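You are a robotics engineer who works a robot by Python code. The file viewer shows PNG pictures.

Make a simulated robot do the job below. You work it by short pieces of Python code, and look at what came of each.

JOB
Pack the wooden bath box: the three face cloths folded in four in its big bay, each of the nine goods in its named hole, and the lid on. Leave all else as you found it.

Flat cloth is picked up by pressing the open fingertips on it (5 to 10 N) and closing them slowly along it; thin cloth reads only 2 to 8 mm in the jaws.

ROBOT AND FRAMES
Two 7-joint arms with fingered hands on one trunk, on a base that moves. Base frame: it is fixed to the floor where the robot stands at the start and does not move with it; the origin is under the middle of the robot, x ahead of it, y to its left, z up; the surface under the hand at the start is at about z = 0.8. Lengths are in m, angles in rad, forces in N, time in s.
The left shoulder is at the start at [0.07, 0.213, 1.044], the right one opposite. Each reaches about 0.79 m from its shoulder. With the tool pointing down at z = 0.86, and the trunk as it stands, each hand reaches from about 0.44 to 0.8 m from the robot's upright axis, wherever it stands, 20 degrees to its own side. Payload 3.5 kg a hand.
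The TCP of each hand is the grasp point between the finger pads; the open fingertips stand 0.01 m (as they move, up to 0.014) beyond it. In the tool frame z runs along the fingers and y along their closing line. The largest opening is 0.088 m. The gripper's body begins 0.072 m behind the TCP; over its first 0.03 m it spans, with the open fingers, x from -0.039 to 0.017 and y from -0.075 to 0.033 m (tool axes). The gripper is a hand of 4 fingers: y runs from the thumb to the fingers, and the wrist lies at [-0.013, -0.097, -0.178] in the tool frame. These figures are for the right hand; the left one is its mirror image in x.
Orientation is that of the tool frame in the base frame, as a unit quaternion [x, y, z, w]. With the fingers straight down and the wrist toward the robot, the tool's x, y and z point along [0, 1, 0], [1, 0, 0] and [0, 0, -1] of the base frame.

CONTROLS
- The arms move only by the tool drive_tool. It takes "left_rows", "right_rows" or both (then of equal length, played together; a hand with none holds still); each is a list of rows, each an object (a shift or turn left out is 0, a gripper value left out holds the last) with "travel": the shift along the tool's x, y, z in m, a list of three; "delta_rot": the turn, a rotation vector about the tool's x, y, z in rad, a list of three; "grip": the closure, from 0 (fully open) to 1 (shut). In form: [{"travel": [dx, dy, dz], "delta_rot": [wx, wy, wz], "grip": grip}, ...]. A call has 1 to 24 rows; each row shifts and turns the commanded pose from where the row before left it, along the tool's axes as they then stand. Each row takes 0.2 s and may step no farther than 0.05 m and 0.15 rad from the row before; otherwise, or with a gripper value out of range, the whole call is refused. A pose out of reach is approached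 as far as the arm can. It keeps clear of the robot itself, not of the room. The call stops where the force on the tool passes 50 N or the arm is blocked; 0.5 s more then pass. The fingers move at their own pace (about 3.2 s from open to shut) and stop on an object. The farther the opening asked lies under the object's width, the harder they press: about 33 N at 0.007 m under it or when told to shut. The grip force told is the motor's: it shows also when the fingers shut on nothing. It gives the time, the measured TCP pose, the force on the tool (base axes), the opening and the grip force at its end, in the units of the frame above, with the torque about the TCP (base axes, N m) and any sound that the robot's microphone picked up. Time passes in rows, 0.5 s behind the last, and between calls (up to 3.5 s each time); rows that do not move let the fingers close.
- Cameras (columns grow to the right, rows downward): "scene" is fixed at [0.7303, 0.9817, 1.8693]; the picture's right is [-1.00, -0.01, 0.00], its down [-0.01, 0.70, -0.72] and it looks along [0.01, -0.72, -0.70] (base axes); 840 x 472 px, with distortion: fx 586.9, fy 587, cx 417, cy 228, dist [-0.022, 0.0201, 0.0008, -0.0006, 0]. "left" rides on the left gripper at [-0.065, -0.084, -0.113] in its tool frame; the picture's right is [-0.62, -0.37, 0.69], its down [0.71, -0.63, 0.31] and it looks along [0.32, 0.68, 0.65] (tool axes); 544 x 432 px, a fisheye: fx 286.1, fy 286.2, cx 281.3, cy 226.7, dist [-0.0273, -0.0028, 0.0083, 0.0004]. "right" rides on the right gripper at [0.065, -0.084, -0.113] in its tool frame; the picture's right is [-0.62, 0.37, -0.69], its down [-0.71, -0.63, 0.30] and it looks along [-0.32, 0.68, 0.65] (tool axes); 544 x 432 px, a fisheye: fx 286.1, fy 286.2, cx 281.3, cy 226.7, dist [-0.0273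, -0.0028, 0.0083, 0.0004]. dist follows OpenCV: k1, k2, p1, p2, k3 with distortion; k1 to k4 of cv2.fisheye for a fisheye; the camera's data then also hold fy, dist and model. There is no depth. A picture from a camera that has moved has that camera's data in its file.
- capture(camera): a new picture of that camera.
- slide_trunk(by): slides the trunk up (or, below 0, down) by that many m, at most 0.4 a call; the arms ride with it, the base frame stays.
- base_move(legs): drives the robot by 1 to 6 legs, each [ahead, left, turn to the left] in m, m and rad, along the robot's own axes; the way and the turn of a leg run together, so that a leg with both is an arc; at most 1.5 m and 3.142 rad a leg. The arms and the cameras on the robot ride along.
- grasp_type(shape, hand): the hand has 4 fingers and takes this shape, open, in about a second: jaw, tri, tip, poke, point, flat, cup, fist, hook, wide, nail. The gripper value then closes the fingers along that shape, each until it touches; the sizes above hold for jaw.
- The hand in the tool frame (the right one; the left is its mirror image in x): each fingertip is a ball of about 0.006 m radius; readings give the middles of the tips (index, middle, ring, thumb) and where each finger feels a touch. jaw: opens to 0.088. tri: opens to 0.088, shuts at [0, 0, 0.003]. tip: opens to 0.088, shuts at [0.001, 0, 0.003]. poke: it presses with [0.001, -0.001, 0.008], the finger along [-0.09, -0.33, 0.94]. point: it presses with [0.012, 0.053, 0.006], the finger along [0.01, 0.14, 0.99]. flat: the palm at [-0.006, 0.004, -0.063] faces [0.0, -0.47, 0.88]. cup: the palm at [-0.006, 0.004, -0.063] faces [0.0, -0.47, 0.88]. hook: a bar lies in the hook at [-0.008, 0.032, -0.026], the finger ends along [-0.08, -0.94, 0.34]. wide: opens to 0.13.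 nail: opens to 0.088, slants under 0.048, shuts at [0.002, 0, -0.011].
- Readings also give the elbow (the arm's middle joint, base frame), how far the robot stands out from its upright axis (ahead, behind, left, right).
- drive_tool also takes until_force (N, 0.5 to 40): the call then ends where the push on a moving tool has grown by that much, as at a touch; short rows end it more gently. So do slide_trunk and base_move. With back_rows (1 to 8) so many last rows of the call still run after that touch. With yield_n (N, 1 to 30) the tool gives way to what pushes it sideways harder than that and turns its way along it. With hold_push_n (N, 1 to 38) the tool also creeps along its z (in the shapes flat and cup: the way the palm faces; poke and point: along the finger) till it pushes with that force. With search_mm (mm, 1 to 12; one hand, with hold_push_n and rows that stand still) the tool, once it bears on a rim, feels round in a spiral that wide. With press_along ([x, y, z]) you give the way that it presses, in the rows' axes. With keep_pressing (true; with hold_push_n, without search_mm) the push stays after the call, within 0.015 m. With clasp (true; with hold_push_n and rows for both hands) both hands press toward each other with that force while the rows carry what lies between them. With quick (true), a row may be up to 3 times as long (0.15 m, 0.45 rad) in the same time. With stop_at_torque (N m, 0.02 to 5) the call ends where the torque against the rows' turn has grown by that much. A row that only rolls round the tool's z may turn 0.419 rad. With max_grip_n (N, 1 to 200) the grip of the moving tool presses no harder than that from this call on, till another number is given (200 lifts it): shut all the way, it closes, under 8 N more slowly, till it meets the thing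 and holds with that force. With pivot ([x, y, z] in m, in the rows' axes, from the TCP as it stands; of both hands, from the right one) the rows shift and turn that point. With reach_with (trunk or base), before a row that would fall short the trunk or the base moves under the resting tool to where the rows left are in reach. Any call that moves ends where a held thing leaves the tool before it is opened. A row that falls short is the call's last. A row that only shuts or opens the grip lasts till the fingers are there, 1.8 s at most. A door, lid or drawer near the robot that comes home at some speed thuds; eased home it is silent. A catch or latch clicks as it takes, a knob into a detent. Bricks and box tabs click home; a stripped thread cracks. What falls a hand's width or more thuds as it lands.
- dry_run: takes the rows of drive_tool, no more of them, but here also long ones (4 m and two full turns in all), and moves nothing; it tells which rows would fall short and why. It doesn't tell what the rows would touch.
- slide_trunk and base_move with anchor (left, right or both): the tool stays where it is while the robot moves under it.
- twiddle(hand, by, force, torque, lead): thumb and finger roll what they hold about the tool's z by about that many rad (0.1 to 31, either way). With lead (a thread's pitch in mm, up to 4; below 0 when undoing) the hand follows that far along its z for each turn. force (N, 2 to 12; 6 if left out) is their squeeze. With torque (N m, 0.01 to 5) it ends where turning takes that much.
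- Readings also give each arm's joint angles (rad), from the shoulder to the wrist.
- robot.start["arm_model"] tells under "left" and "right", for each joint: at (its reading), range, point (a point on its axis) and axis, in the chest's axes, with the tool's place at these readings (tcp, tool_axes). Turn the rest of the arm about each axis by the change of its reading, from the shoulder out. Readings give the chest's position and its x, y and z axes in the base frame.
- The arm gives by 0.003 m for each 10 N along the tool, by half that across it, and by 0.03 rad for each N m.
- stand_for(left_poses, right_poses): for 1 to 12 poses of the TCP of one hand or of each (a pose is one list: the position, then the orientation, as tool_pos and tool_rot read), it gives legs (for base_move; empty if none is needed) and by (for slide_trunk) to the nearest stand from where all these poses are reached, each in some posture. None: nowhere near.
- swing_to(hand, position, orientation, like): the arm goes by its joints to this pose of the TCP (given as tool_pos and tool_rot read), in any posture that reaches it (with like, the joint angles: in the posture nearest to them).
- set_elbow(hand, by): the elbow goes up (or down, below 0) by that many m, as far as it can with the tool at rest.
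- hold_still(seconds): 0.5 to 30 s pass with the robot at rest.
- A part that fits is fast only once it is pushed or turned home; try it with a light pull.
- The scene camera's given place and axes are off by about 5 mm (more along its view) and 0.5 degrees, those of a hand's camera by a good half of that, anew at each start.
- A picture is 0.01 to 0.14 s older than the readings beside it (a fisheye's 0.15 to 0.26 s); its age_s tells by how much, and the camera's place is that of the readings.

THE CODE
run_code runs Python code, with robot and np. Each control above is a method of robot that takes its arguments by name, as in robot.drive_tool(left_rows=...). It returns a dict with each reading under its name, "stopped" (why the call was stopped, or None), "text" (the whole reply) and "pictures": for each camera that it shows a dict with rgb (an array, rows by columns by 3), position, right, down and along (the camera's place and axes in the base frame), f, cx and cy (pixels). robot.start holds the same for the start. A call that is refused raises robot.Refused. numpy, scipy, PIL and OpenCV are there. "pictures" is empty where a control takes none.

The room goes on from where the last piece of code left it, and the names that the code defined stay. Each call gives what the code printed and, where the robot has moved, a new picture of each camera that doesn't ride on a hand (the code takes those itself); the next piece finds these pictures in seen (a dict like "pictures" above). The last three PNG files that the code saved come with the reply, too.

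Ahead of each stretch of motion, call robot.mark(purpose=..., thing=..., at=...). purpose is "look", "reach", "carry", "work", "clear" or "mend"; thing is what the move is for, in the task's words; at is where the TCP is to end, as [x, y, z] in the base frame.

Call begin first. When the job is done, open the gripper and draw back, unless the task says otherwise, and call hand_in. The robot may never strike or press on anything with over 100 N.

Request:
begin()

```text
The code runs in /workdir/runs/start0.
t: 0.0
left_tool_pos: [0.552, 0.098, 0.949]
left_tool_rot: [0.71, 0.705, -0.002, -0.004]
left_force: [0.0, 0.0, 0.0]
left_ft_torque: [0.0, 0.0, 0.0]
left_opening: 0.0877
left_grasp_force: 0.1
left_shape: jaw
left_fingertips: [[-0.0049, 0.0494, 0.0021], [0.0088, 0.0496, 0.003], [0.0235, 0.0497, 0.0005], [0.0001, -0.0505, 0.0008]]
left_joint angles: [2.656, 0.009, 0.415, 1.817, 0.382, -0.218, 0.087]
left_elbow: [0.2309, 0.204, 1.293]
right_tool_pos: [0.4357, -0.235, 0.9809]
right_tool_rot: [0.706, 0.708, 0.0, 0.002]
right_force: [0.0, 0.0, 0.0]
right_ft_torque: [0.0, 0.0, 0.0]
right_opening: 0.0877
right_grasp_force: 0.0
right_shape: jaw
right_fingertips: [[0.0052, 0.049, 0.0027], [-0.0093, 0.0501, 0.0026], [-0.0229, 0.0495, 0.0003], [-0.0006, -0.0493, 0.0013]]
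right_joint angles: [2.677, 0.932, 0.991, 2.274, 1.246, -0.072, -0.298]
right_elbow: [0.1722, -0.4349, 1.2119]
trunk travel left (down, up): [-0.607, 0.233]
robot x, y, heading: [-0.0004, -0.0026, -0.001]
stands out: [0.62, 0.26, 0.27, 0.51]
chest position: [0.0028, -0.0009, 1.044]
chest axes: [[1.0, 0.0, -0.0027], [0.0, 1.0, 0.001], [0.0027, -0.001, 1.0]]
at 0 s; pictures: scene
```

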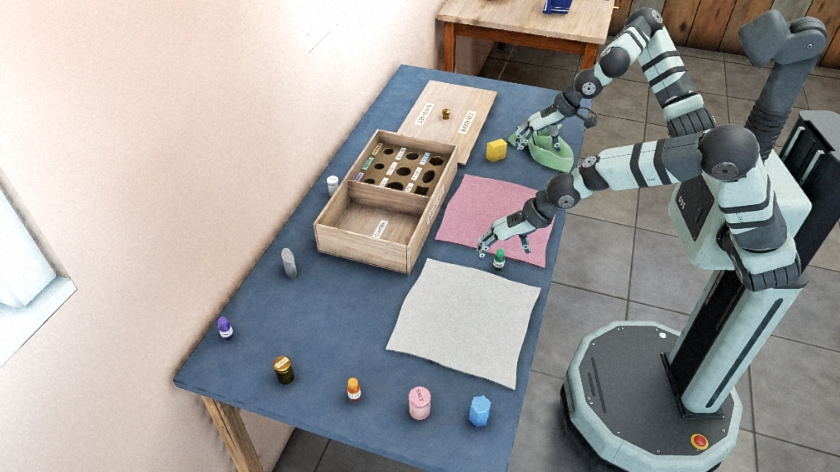

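```python
import numpy as np, cv2, json
from PIL import Image
print(robot.start.keys())
print(robot.start['pictures'].keys())
p=robot.start['pictures']['scene']
print({k:v for k,v in p.items() if k!='rgb'})
print(robot.start['arm_model'])
def save(rgb,name,s=1,box=None):
    im=Image.fromarray(np.asarray(rgb).astype(np.uint8))
    if box: im=im.crop(box)
    if s!=1: im=im.resize((int(im.width*s),int(im.height*s)),Image.LANCZOS)
    im.save(name)
save(p['rgb'],'s0.png',2.4,(150,30,650,472))
L=robot.capture(camera='left'); R=robot.capture(camera='right')
print(L.keys())
pl=L['pictures']['left']; pr=R['pictures']['right']
print({k:v for k,v in pl.items() if k!='rgb'})
save(pl['rgb'],'l0.png',2); save(pr['rgb'],'r0.png',2)
```

```text
dict_keys(['stopped', 'text', 't', 'left_tool_pos', 'left_tool_rot', 'left_force', 'left_ft_torque', 'left_opening', 'left_grasp_force', 'left_shape', 'left_fingertips', 'left_joint angles', 'left_elbow', 'right_tool_pos', 'right_tool_rot', 'right_force', 'right_ft_torque', 'right_opening', 'right_grasp_force', 'right_shape', 'right_fingertips', 'right_joint angles', 'right_elbow', 'trunk travel left (down, up)', 'robot x, y, heading', 'stands out', 'chest position', 'chest axes', 'pictures', 'arm_model'])
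dict_keys(['scene', 'right', 'left'])
{'position': array([0.7303, 0.9817, 1.8693]), 'right': array([-0.9999, -0.0132,  0.    ]), 'down': array([-0.0092,  0.696 , -0.718 ]), 'along': array([ 0.0095, -0.7179, -0.6961]), 'f': 586.9, 'cx': 417.0, 'cy': 228.0, 'fy': 587.0, 'dist': array([-0.022 ,  0.0201,  0.0008, -0.0006,  0.    ]), 'model': 'radial', 'age_s': 0.046}
{'left': {'at': [2.65691, 0.00838, 0.41556, 1.81689, 0.38135, -0.21869, 0.08744], 'range': [[-1.15192, 2.96706], [-0.40143, 2.56563], [-2.56563, 2.56563], [0.03491, 2.51327], [-1.46608, 1.46608], [-2.00713, 2.00713], [-3.00197, 3.00197]], 'point': [[0.0672, 0.1464, 0.0002], [0.0672, 0.2139, 0.0001], [0.1082, 0.2147, 0.0786], [0.2275, 0.2049, 0.2494], [0.3957, 0.115, 0.133], [0.4505, 0.1132, 0.0859], [0.4835, 0.1129, 0.0419]], 'axis': [[0.0, -1.0, 0.001], [-0.886, 0.0004, 0.4636], [-0.4636, -0.0092, -0.886], [0.3541, 0.9147, -0.1948], [0.6475, -0.0895, 0.7568], [-0.0776, -0.9957, -0.0514], [-0.5996, 0.0054, 0.8003]], 'slides': [False, False, False, False, False, False, False], 'tcp': [0.5468, 0.0996, -0.0922], 'tool_axes': [[0.0077, 1.0, -0.0009], [1.0, -0.0077, -0.0028], [-0.0028, -0.0009, -1.0]]}, 'right': {'at': [2.67734, 0.93131, 0.99082, 2.27434, 1.24651, -0.07208, -0.29793], 'range': [[-1.15192, 2.96706], [-0.40143, 2.56563], [-2.56563, 2.56563], [0.03491, 2.51327], [-1.46608, 1.46608], [-2.00713, 2.00713], [-3.00197, 3.00197]], 'point': [[0.0672, -0.1444, 0.0005], [0.0672, -0.2119, 0.0005], [0.0907, -0.2829, 0.0479], [0.1684, -0.4341, 0.1688], [0.2844, -0.2431, 0.1708], [0.3322, -0.2448, 0.1165], [0.3657, -0.245, 0.0729]], 'axis': [[0.0, -1.0, 0.001], [0.8954, -0.0004, -0.4453], [0.2657, -0.8019, 0.5351], [-0.5531, 0.3278, 0.7659], [-0.7134, 0.2884, -0.6386], [-0.2316, -0.9572, -0.1736], [0.6083, -0.0032,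 -0.7937]], 'slides': [False, False, False, False, False, False, False], 'tcp': [0.4305, -0.233, -0.0606], 'tool_axes': [[-0.0016, 1.0, -0.0052], [1.0, 0.0016, 0.0082], [0.0082, -0.0052, -1.0]]}}
dict_keys(['stopped', 'text', 'taken', 'pictures'])
{'position': array([0.4683, 0.0337, 1.0633]), 'right': array([-0.3799, -0.6161, -0.69  ]), 'down': array([-0.6267,  0.7201, -0.2979]), 'along': array([ 0.6805,  0.3192, -0.6596]), 'f': 286.1, 'cx': 281.3, 'cy': 226.7, 'fy': 286.2, 'dist': array([-0.0273, -0.0028,  0.0083,  0.0004]), 'model': 'fisheye', 'age_s': 0.242}
at 0 s; pictures: s0.png, l0.png, r0.png
```

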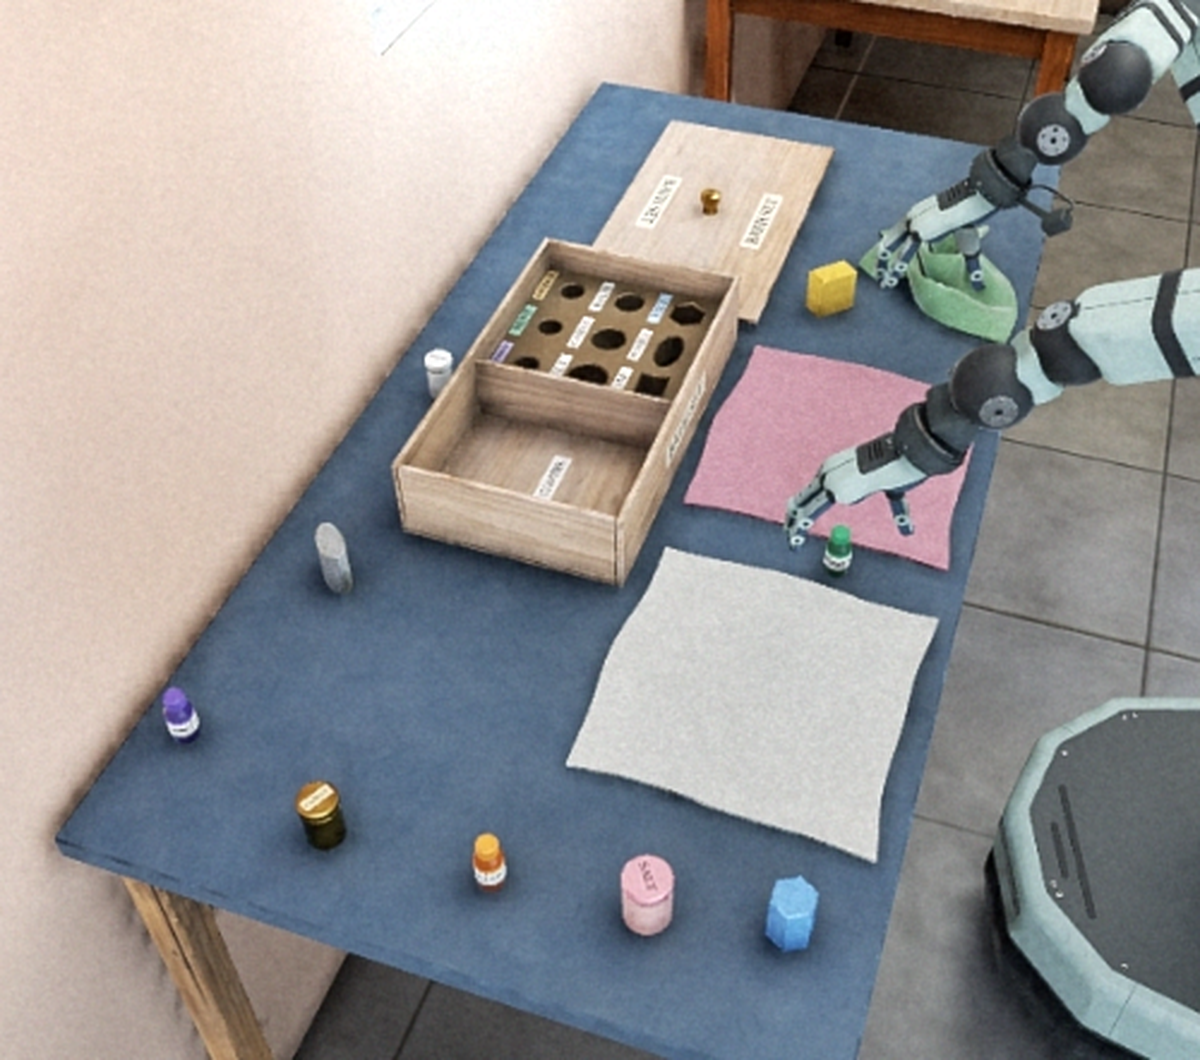

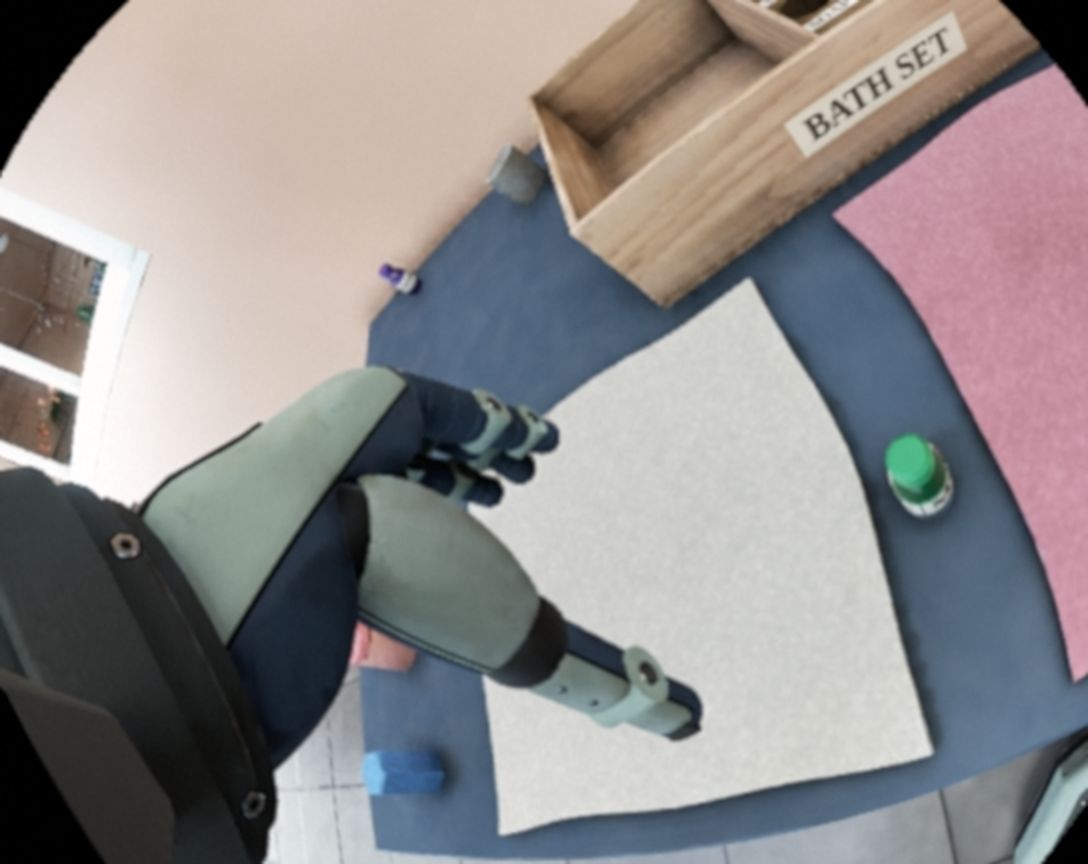

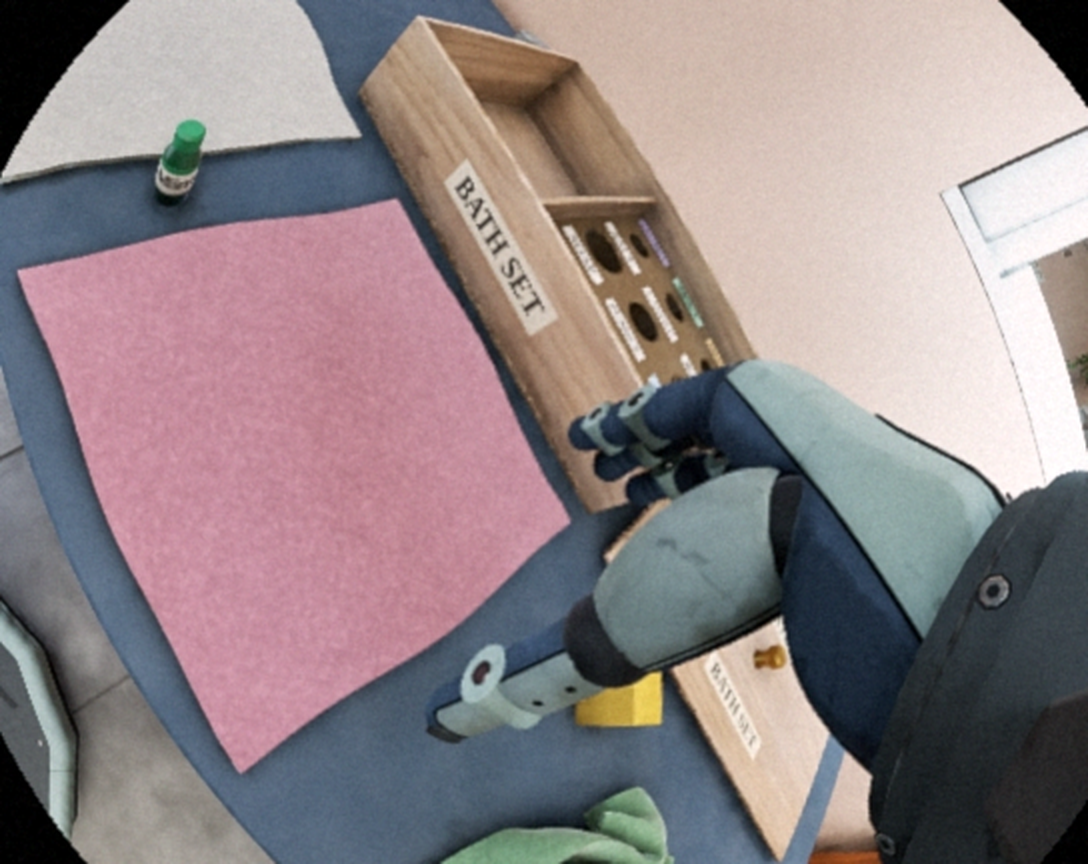

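```python
from scipy.spatial.transform import Rotation as Rot
from scipy.optimize import least_squares
def KM(p): return np.array([[p['f'],0,p['cx']],[0,p.get('fy',p['f']),p['cy']],[0,0,1.]])
def RM(p):
    M=np.array([p['right'],p['down'],p['along']],float)
    u,s,vt=np.linalg.svd(M); return u@vt
def proj(p,P):
    P=np.asarray(P,float); sh=P.shape[:-1]
    Q=(P.reshape(-1,3)-p['position'])@RM(p).T
    d=np.asarray(p['dist'],float)
    if p['model']=='fisheye':
        r=np.hypot(Q[:,0],Q[:,1])+1e-12; th=np.arctan2(r,Q[:,2])
        td=th*(1+d[0]*th**2+d[1]*th**4+d[2]*th**6+d[3]*th**8)
        x=td*Q[:,0]/r; y=td*Q[:,1]/r
    else:
        a=Q[:,0]/Q[:,2]; b=Q[:,1]/Q[:,2]; r2=a*a+b*b
        k=1+d[0]*r2+d[1]*r2**2+d[4]*r2**3
        x=a*k+2*d[2]*a*b+d[3]*(r2+2*a*a); y=b*k+d[2]*(r2+2*b*b)+2*d[3]*a*b
    return np.stack([p['f']*x+p['cx'],p['fy']*y+p['cy']],-1).reshape(sh+(2,))
def ray(p,uv):
    uv=np.asarray(uv,float).reshape(1,1,2); d=np.asarray(p['dist'],float)
    if p['model']=='fisheye':
        x=(uv[0,0,0]-p['cx'])/p['f']; y=(uv[0,0,1]-p['cy'])/p['fy']; td=np.hypot(x,y)+1e-12; th=td
        for i in range(20):
            f=th*(1+d[0]*th**2+d[1]*th**4+d[2]*th**6+d[3]*th**8)-td
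            th-=f/(1+3*d[0]*th**2+5*d[1]*th**4+7*d[2]*th**6+9*d[3]*th**8)
        v=np.array([np.sin(th)*x/td,np.sin(th)*y/td,np.cos(th)])
    else:
        n=cv2.undistortPoints(uv,KM(p),d)[0,0]; v=np.array([n[0],n[1],1.])
    v=RM(p).T@v; return v/np.linalg.norm(v)
def onz(p,uv,z):
    v=ray(p,uv); return p['position']+v*(z-p['position'][2])/v[2]
def tri(obs):
    A=np.zeros((3,3)); b=np.zeros(3)
    for p,uv in obs:
        v=ray(p,uv); M=np.eye(3)-np.outer(v,v); A+=M; b+=M@p['position']
    X=np.linalg.solve(A,b)
    return X,[float(np.linalg.norm(np.cross(X-p['position'],ray(p,uv)))) for p,uv in obs]
def top(p,z,xr,yr,ppm=1500,grid=0.05,name=None,marks=None):
    # top view: x up, y to the left
    H=int((xr[1]-xr[0])*ppm); W=int((yr[1]-yr[0])*ppm)
    xs=xr[1]-np.arange(H)/ppm; ys=yr[1]-np.arange(W)/ppm
    P=np.stack(np.broadcast_arrays(xs[:,None],ys[None,:],z),-1)
    uv=proj(p,P).astype(np.float32)
    im=cv2.remap(np.ascontiguousarray(p['rgb']).astype(np.uint8),uv[...,0],uv[...,1],cv2.INTER_CUBIC)
    if grid:
        for x in np.arange(np.ceil(xr[0]/grid)*grid,xr[1],grid):
            r=int(round((xr[1]-x)*ppm)); cv2.putText(im,'%.2f'%x,(0,r+4),0,0.42,(255,255,0),1)
            for y in np.arange(np.ceil(yr[0]/grid)*grid,yr[1],grid):
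                c=int(round((yr[1]-y)*ppm)); cv2.drawMarker(im,(c,r),(255,0,0),cv2.MARKER_CROSS,7,1)
        for y in np.arange(np.ceil(yr[0]/grid)*grid,yr[1],grid):
            c=int(round((yr[1]-y)*ppm)); cv2.putText(im,'%.2f'%y,(c-16,12),0,0.42,(255,255,0),1)
    if marks is not None:
        for m in marks: cv2.circle(im,(int(round((yr[1]-m[1])*ppm)),int(round((xr[1]-m[0])*ppm))),4,(0,255,255),1)
    if name: Image.fromarray(im).save(name)
    return im
np.set_printoptions(precision=4,suppress=True)
S0=robot.start['pictures']['scene']; L0=pl; R0=pr
def s0(u,v): return (150+(u+.5)/2.4-.5,30+(v+.5)/2.4-.5)
def h2(u,v,s=2): return ((u+.5)/s-.5,(v+.5)/s-.5)
for n,o in {'pinkFL':[(S0,s0(685,501)),(L0,h2(833,214)),(R0,h2(398,199))],
 'pinkNL':[(S0,s0(948,569)),(L0,h2(1074,681)),(R0,h2(18,271))],
 'pinkFR':[(S0,s0(757,346)),(L0,h2(1055,66)),(R0,h2(571,521))],
 'whiteFR':[(S0,s0(666,547)),(L0,h2(750,278)),(R0,h2(361,136))],
 'whiteNR':[(S0,s0(938,619)),(L0,h2(933,753))],
 'whiteNL':[(S0,s0(877,862)),(L0,h2(501,835))],
 'boxNLbot':[(S0,s0(622,585)),(L0,h2(668,307)),(R0,h2(360,92))],
 'boxNLtop':[(S0,s0(623,517)),(L0,h2(573,234)),(R0,h2(419,15))],
 'boxFLtop':[(S0,s0(392,466)),(L0,h2(529,97)),(R0,h2(579,62))],
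 'minttop':[(S0,s0(840,532)),(L0,h2(910,455)),(R0,h2(191,130))],
 'knob':[(S0,s0(710,197)),(R0,h2(778,657))],
 }.items(): print(n,*tri(o))
top(S0,0.80,(0.3,1.15),(-0.85,0.75),900,name='t0.png')
save(S0['rgb'],'s1.png',7,(335,120,470,215))
save(S0['rgb'],'s2.png',7,(480,100,610,190))
```

```text
pinkFL [ 0.6976 -0.0775  0.8047] [0.0007580102326343688, 0.0036145876509873485, 0.002907174440006616]
pinkNL [0.4318 0.0178 0.8055] [0.0012001534857997915, 0.0017896406744004202, 0.0011116644544612835]
pinkFR [ 0.6257 -0.33    0.7926] [0.023659953772481465, 0.04380507013064489, 0.023124389275082514]
whiteFR [ 0.7168 -0.011   0.8037] [0.0015661722719949097, 0.003634996158138146, 0.002403507750443631]
whiteNR [0.4511 0.0839 0.807 ] [0.00012186787254626669, 0.00012186787254616155]
whiteNL [0.54   0.3495 0.8026] [0.0015001352793004227, 0.001500135279300565]
boxNLbot [0.7614 0.0377 0.7998] [0.001165048116491789, 0.00409740505302674, 0.003232764887332631]
boxNLtop [0.759  0.0378 0.896 ] [0.002566917535374673, 0.004681160594351334, 0.0027581316842095753]
boxFLtop [ 0.9943 -0.0389  0.8907] [0.0005404274142080811, 0.005062000595124821, 0.00492056742718521]
minttop [0.5446 0.0135 0.8553] [0.0011826590775962517, 0.0013545304576364884, 0.0006289852197487373]
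knob [ 0.6601 -0.6188  0.8392] [0.0038923208912035163, 0.0038923208912033736]
at 0 s; pictures: t0.png, s1.png, s2.png
```

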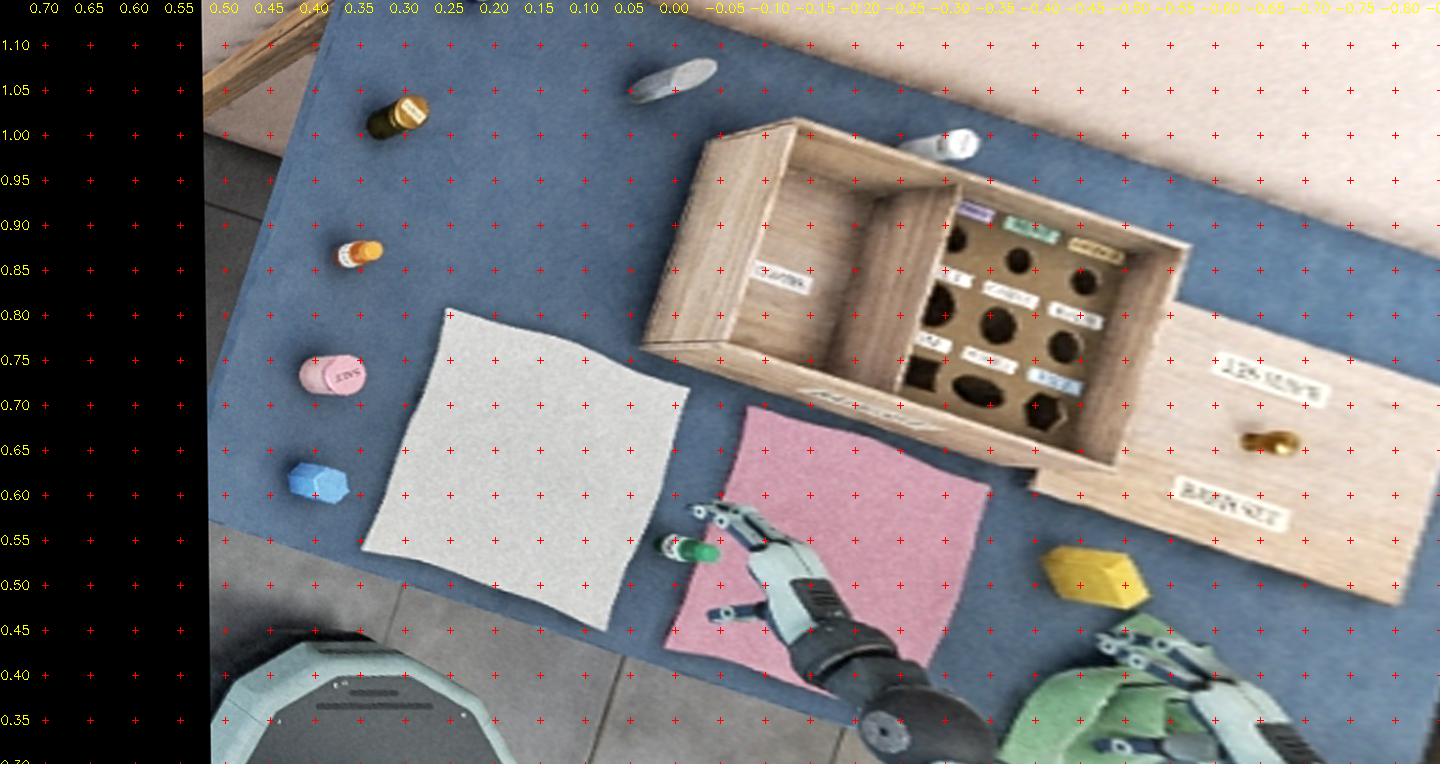

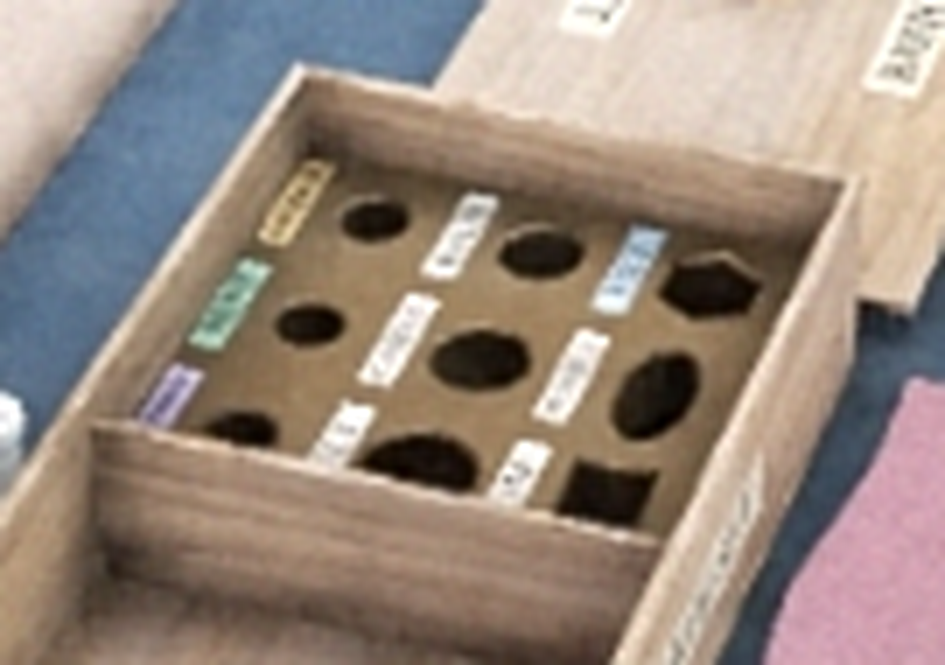

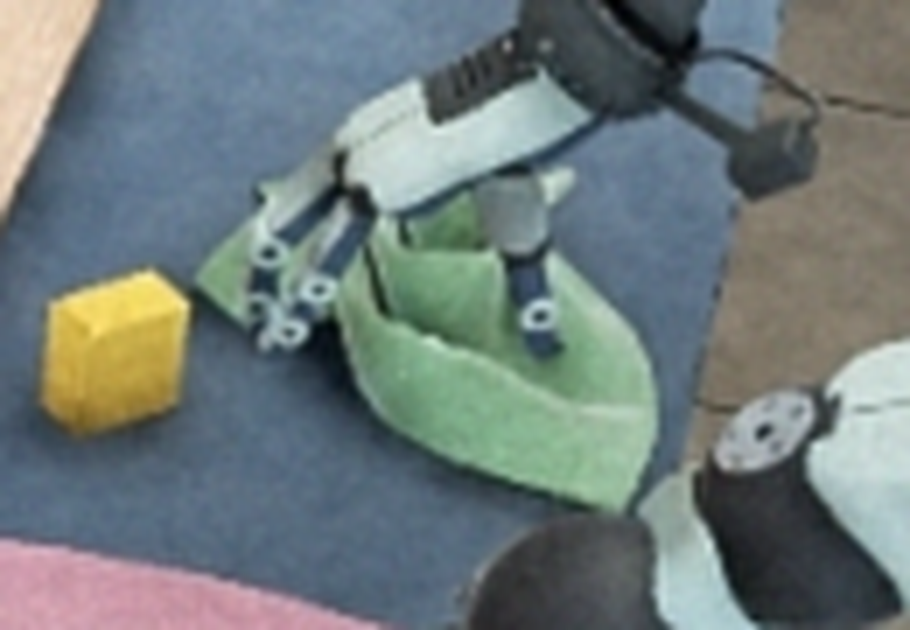

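```python
ANG=np.radians(-18.0)
RT=Rot.from_euler('z',ANG).as_matrix()   # table -> base
def B(P): return np.asarray(P,float)@RT.T
def T(P): return np.asarray(P,float)@RT
def tcam(p):
    q=dict(p)
    for k in ['position','right','down','along']: q[k]=T(p[k])
    return q
S0t,L0t,R0t=tcam(S0),tcam(L0),tcam(R0)
top(S0t,0.802,(0.3,1.15),(-0.8,0.8),900,name='t0.png')
top(R0t,0.804,(0.35,0.75),(-0.45,0.3),1800,name='t1.png')
top(L0t,0.804,(0.35,0.8),(0.0,0.7),1800,name='t2.png')
print(robot.start['text'][-600:])
import inspect
print([m for m in dir(robot) if not m.startswith('_')])
```

```text
rce: [0.0, 0.0, 0.0]
right_ft_torque: [0.0, 0.0, 0.0]
right_opening: 0.0877
right_grasp_force: 0.0
right_shape: jaw
right_fingertips: [[0.0052, 0.049, 0.0027], [-0.0093, 0.0501, 0.0026], [-0.0229, 0.0495, 0.0003], [-0.0006, -0.0493, 0.0013]]
right_joint angles: [2.677, 0.932, 0.991, 2.274, 1.246, -0.072, -0.298]
right_elbow: [0.1722, -0.4349, 1.2119]
trunk travel left (down, up): [-0.607, 0.233]
robot x, y, heading: [-0.0004, -0.0026, -0.001]
stands out: [0.62, 0.26, 0.27, 0.51]
chest position: [0.0028, -0.0009, 1.044]
chest axes: [[1.0, 0.0, -0.0027], [0.0, 1.0, 0.001], [0.0027, -0.001, 1.0]]
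['Refused', 'start']
at 0 s; pictures: t0.png, t1.png, t2.png
```

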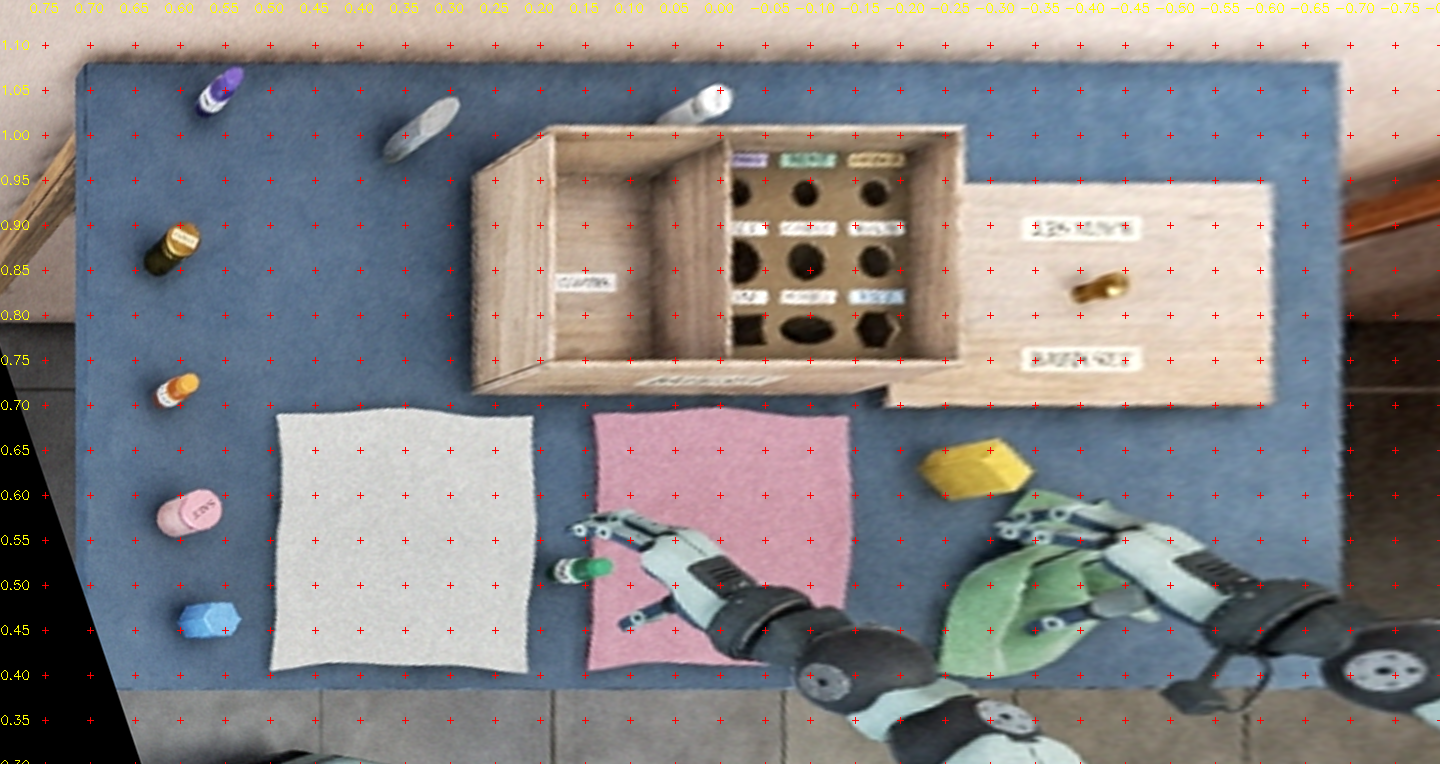

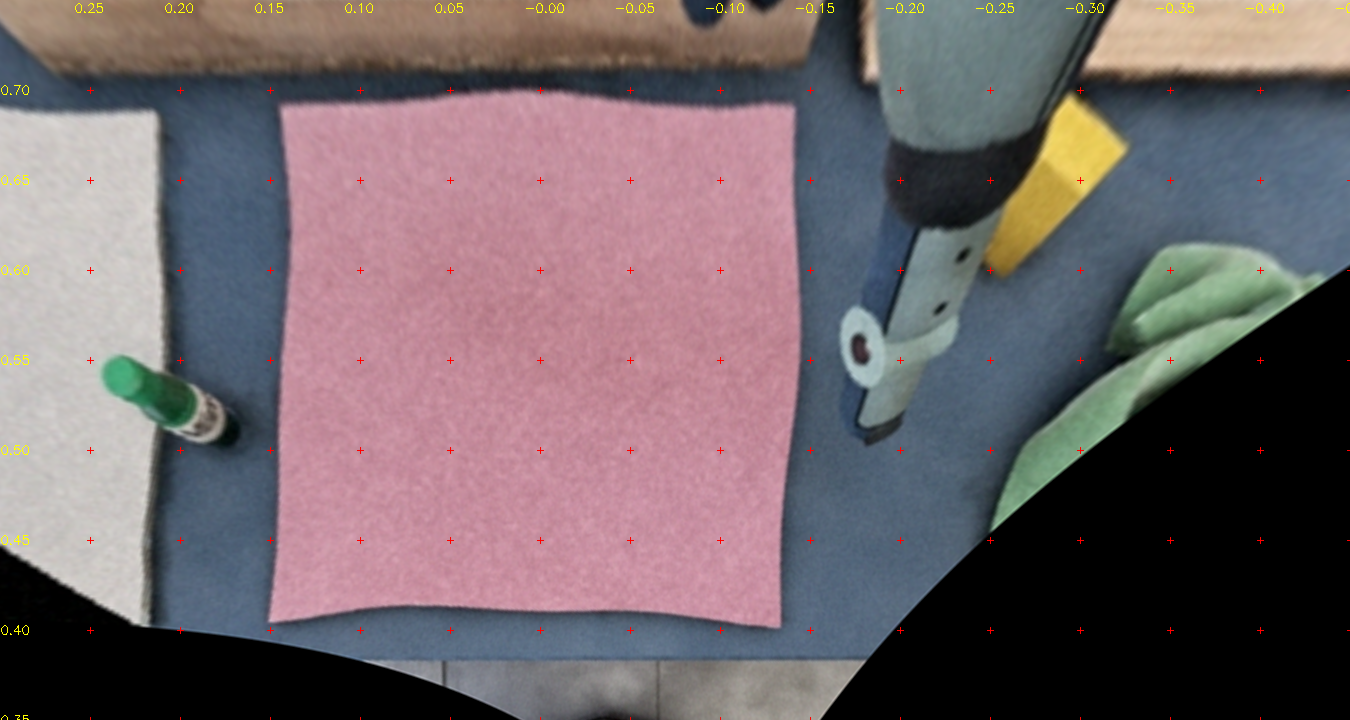

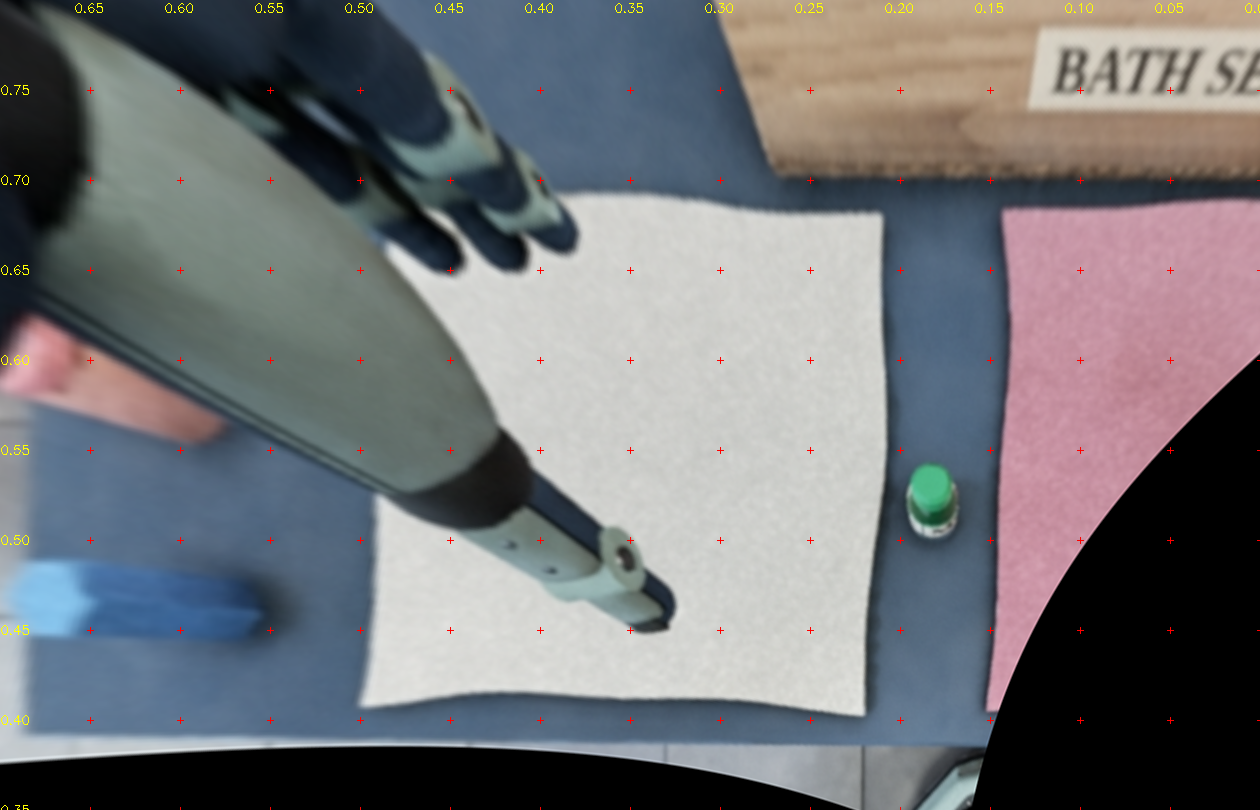

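```python
from scipy.spatial.transform import Slerp
from scipy.ndimage import uniform_filter1d
RD=np.array([[0,1,0],[1,0,0],[0,0,-1.]])
def ori(yaw=0,pitch=0,roll=0):
    return Rot.from_matrix(Rot.from_euler('z',yaw,degrees=True).as_matrix()@Rot.from_euler('y',-pitch,degrees=True).as_matrix()@Rot.from_euler('x',roll,degrees=True).as_matrix()@RD)
st=dict(robot.start); GR={'left':0.0,'right':0.0}
def upd(r,show=True):
    global st
    st.update({k:v for k,v in r.items() if k!='pictures'})
    if show: rep()
    return r
def pose(h): return T(st[h+'_tool_pos']),Rot.from_matrix(RT.T)*Rot.from_quat(st[h+'_tool_rot'])
def ypr(R):
    e=Rot.from_matrix(R.as_matrix()@RD.T).as_euler('ZYX',degrees=True); return np.round([e[0],-e[1],e[2]],1)
def rep():
    b=st['robot x, y, heading']
    print('t=%.1f stopped=%s base(uv)=%s head=%.1f chestz=%.3f'%(st['t'],st['stopped'],T([b[0],b[1],0])[:2],np.degrees(b[2]-ANG),st['chest position'][2]))
    for h in ['left','right']:
        p,R=pose(h)
        print(' ',h,p,ypr(R),'F',np.round(T(st[h+'_force']),1),'open',st[h+'_opening'],'gf',st[h+'_grasp_force'])
    ex=[l for l in st['text'].split('\n') if not any(l.startswith(k) for k in ['t:','left_tool','right_tool','left_force','right_force','left_ft','right_ft','left_opening','right_opening','left_grasp_f','right_grasp_f','left_shape','right_shape','left_fingertips','right_fingertips','left_joint','right_joint','left_elbow','right_elbow','trunk travel','robot x','stands out','chest '])]
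    if ex: print('  |',' | '.join(ex))
def g_of(w): return float(np.clip(1-w/0.088,0,1))
def plan(paths,v=0.04,w=0.12,smooth=2.0,minrows=None,start=None):
    # paths: {hand:[(pos,Rot or None,grip or None),...]} with equally many waypoints; v: m per row (scalar or per leg)
    hs=list(paths); n=len(paths[hs[0]]); W={}
    for h in hs:
        p,R=pose(h) if start is None else start[h]; P=[p];Q=[R];G=[GR[h]]
        for wp in paths[h]:
            wp=list(wp)+[None]*(3-len(wp))
            P.append(P[-1] if wp[0] is None else np.asarray(wp[0],float)); Q.append(Q[-1] if wp[1] is None else wp[1]); G.append(G[-1] if wp[2] is None else wp[2])
        W[h]=(np.array(P),Q,np.array(G))
    vs=np.broadcast_to(v,(n,)); d=[]
    for i in range(n):
        c=0.3
        for h in hs:
            P,Q,G=W[h]; c=max(c,np.linalg.norm(P[i+1]-P[i])/vs[i],(Q[i].inv()*Q[i+1]).magnitude()/w)
        if minrows is not None: c=max(c,np.broadcast_to(minrows,(n,))[i])
        d.append(c)
    ts=np.r_[0,np.cumsum(d)]; tot=ts[-1]+smooth; N=int(np.ceil(tot-1e-6))
    tt=np.arange(1,N+1)*tot/N-smooth/2
    off=np.linspace(-smooth/2,smooth/2,15) if smooth>0 else np.array([0.])
    out={}
    for h in hs:
        P,Q,G=W[h]; sl=Slerp(ts,Rot.concatenate(Q)); rows=[]; p=P[0]; R=Q[0]
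        for t in tt:
            s=np.clip(t+off,0,ts[-1])
            pn=np.array([np.interp(s,ts,P[:,k]).mean() for k in range(3)]); Rn=sl(s).mean(); g=float(np.interp(s,ts,G).mean())
            rows.append({'travel':[float(a) for a in R.inv().apply(pn-p)],'delta_rot':[float(a) for a in (R.inv()*Rn).as_rotvec()],'grip':float(np.clip(g,0,1))})
            p,R=pn,Rn
        out[h+'_rows']=rows
    return out
def run(rows,show=True,**kw):
    N=len(next(iter(rows.values()))); k=int(np.ceil(N/24)); sz=int(np.ceil(N/k))
    for i in range(0,N,sz):
        part={a:b[i:i+sz] for a,b in rows.items()}
        r=robot.drive_tool(**part,**kw); upd(r,False)
        for a,b in part.items():
            for row in b:
                if 'grip' in row: GR[a[:-5]]=row['grip']
        if r['stopped']: break
    if show: print('rows',N); rep()
    return r
def go(paths,v=0.04,w=0.12,smooth=2.0,minrows=None,show=True,**kw):
    return run(plan(paths,v,w,smooth,minrows),show,**kw)
def dry(paths):
    rows=plan(paths,v=10,w=10,smooth=0,minrows=1)
    r=robot.dry_run(**rows); print(r['text']); return r
def mark(purpose,thing,at): robot.mark(purpose=purpose,thing=thing,at=[float(a) for a in B(at)])
PICS=[]
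def cap(c,name=None,s=2):
    p=tcam(robot.capture(camera=c)['pictures'][c]); p['cam']=c
    if c!='scene': p['tool']=pose(c); p['q']=list(st[c+'_joint angles'])
    p['base']=list(st['robot x, y, heading']); PICS.append(p)
    if name: save(p['rgb'],name,s)
    return p
mark('reach','pink face cloth',[0.549,0.10,0.86])
r=upd(robot.base_move(legs=[[0,0,float(ANG)]]))
dry({'left':[([0.549,0.10,0.81],ori()),([0.46,0.08,0.97],ori()),([0.62,0.08,0.82],ori(0,-30))],'right':[([0.549,-0.10,0.81],ori()),([0.46,-0.12,0.97],ori()),([0.62,-0.12,0.82],ori(0,-30))]})
a=cap('left'); b=cap('right')
top(a,0.804,(0.35,0.75),(-0.3,0.3),1800,name='t1.png');top(b,0.804,(0.35,0.75),(-0.55,0.2),1800,name='t2.png')
```

```text
t=1.6 stopped=None base(uv)=[-0.002   0.0025] head=0.4 chestz=1.044
  left [0.552  0.1001 0.9493] [-0.2 -0.6  0.2] F [-0.2  0.2  0.1] open 0.0877 gf 0.1
  right [ 0.4368 -0.2328  0.9808] [ 0.3  0.1 -0.2] F [0.1 0.  0. ] open 0.0877 gf 0.1
every row is in reach
left fingertips at the last pose, as now bent (base frame): [[0.651, -0.133, 0.795], [0.656, -0.119, 0.793], [0.662, -0.106, 0.796], [0.572, -0.101, 0.845]]
right fingertips at the last pose, as now bent (base frame): [[0.593, -0.313, 0.795], [0.589, -0.327, 0.793], [0.586, -0.34, 0.796], [0.51, -0.291, 0.845]]
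at 2 s; pictures: scene, t1.png, t2.png
```

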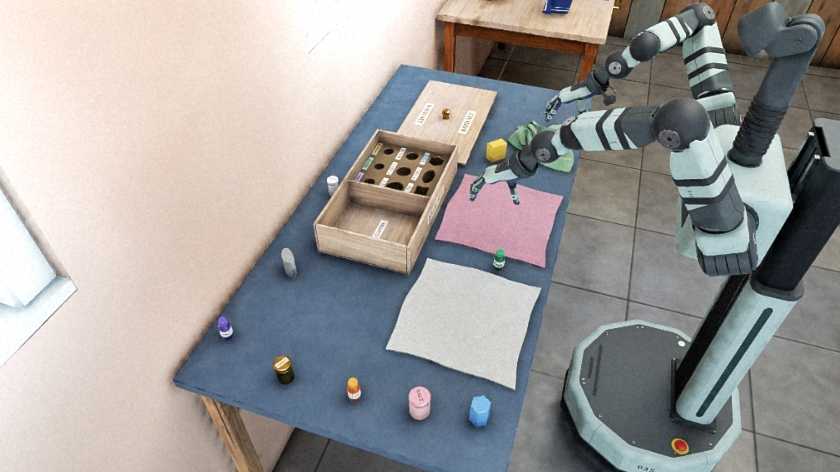

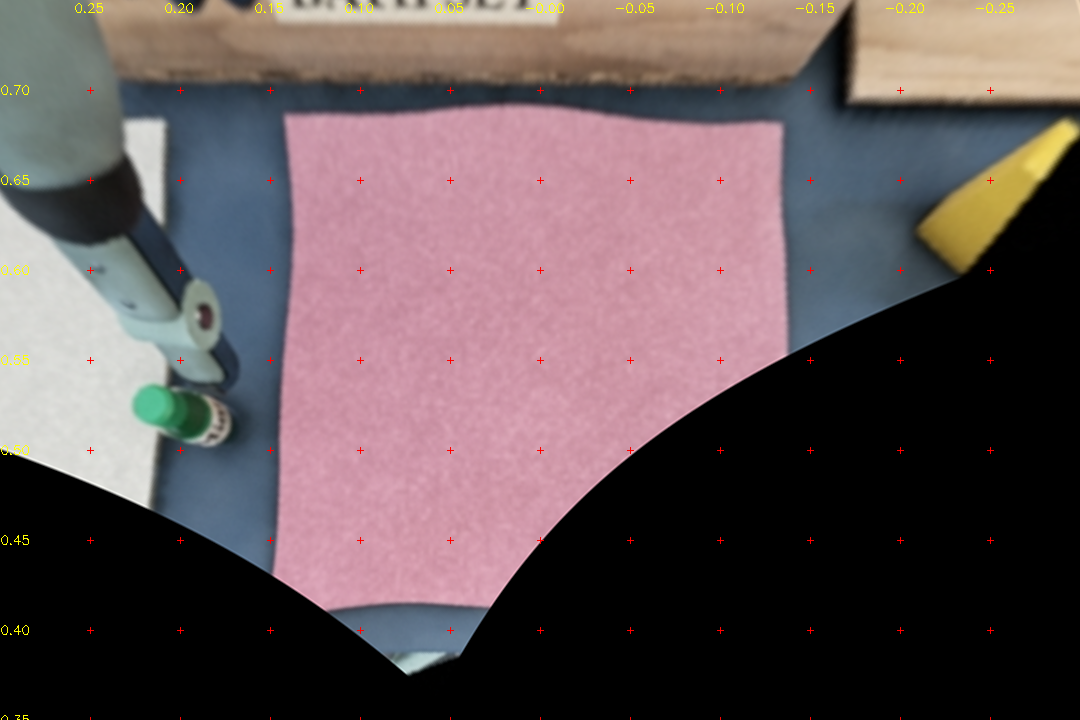

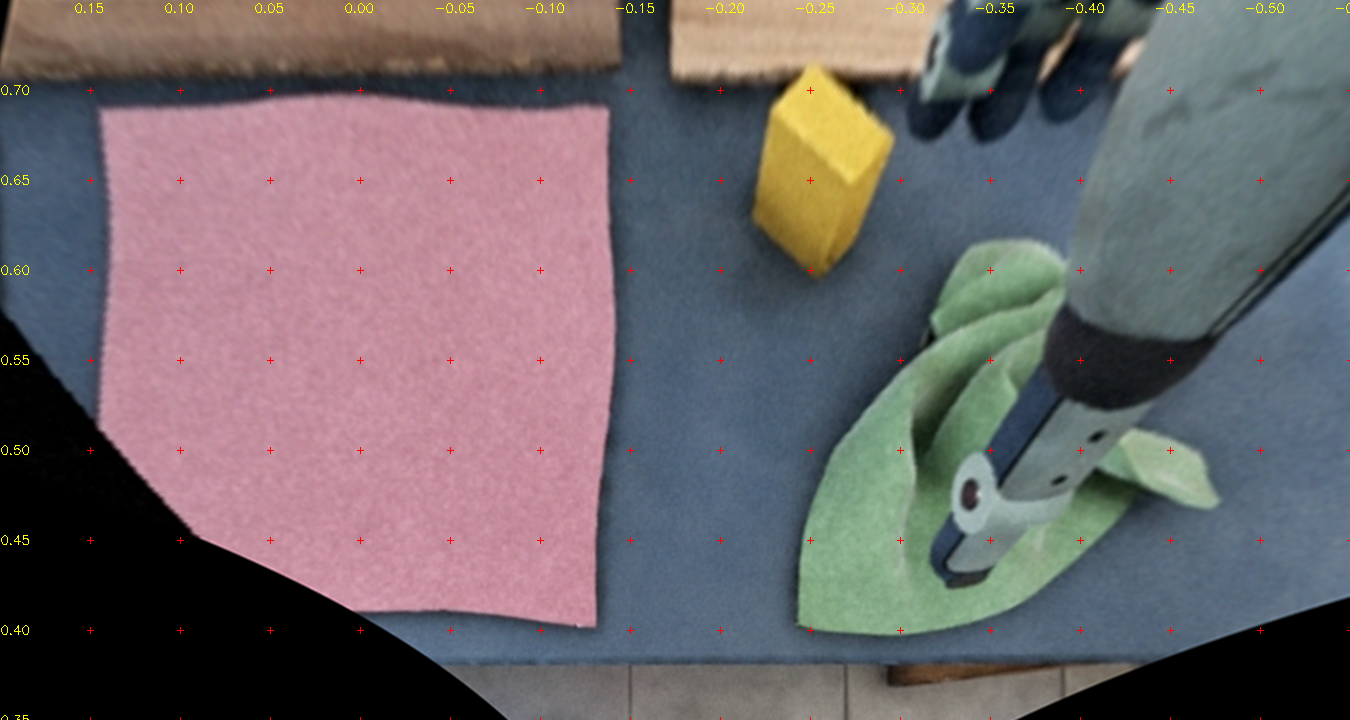

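```python
mark('reach','pink face cloth',[0.549,0.105,0.812])
g=g_of(0.052)
go({'left':[([0.549,0.105,0.88],ori(),g),([0.549,0.105,0.826],ori(),g)],'right':[([0.535,-0.11,0.89],ori(),g),([0.548,-0.102,0.826],ori(),g)]},v=[0.04,0.025])
print(st['left_fingertips'],st['right_fingertips'])
a=cap('left','l.png'); b=cap('right','r.png')
```

```text
rows 10
t=4.7 stopped=None base(uv)=[-0.0019  0.0024] head=0.4 chestz=1.044
  left [0.5483 0.1059 0.8272] [-0.2  0.1 -0.3] F [-0.1  0.1  0.3] open 0.0518 gf 0.0
  right [ 0.5472 -0.1016  0.8278] [-0.2 -0.2  0.1] F [ 0.1 -0.1 -0.1] open 0.0529 gf 0.0
  | left joints allow a turn about the tool's z of: [4.363, -1.047] | right joints allow a turn about the tool's z of: [1.396, -4.363]
[[-0.0053, 0.0318, 0.0039], [0.0085, 0.0316, 0.0028], [0.0229, 0.0333, -0.0002], [0.0, -0.0317, 0.0033]] [[0.005, 0.0328, 0.0041], [-0.0097, 0.0317, 0.0033], [-0.0236, 0.0326, 0.0001], [-0.0003, -0.0317, 0.0031]]
at 5 s; pictures: scene, l.png, r.png
```

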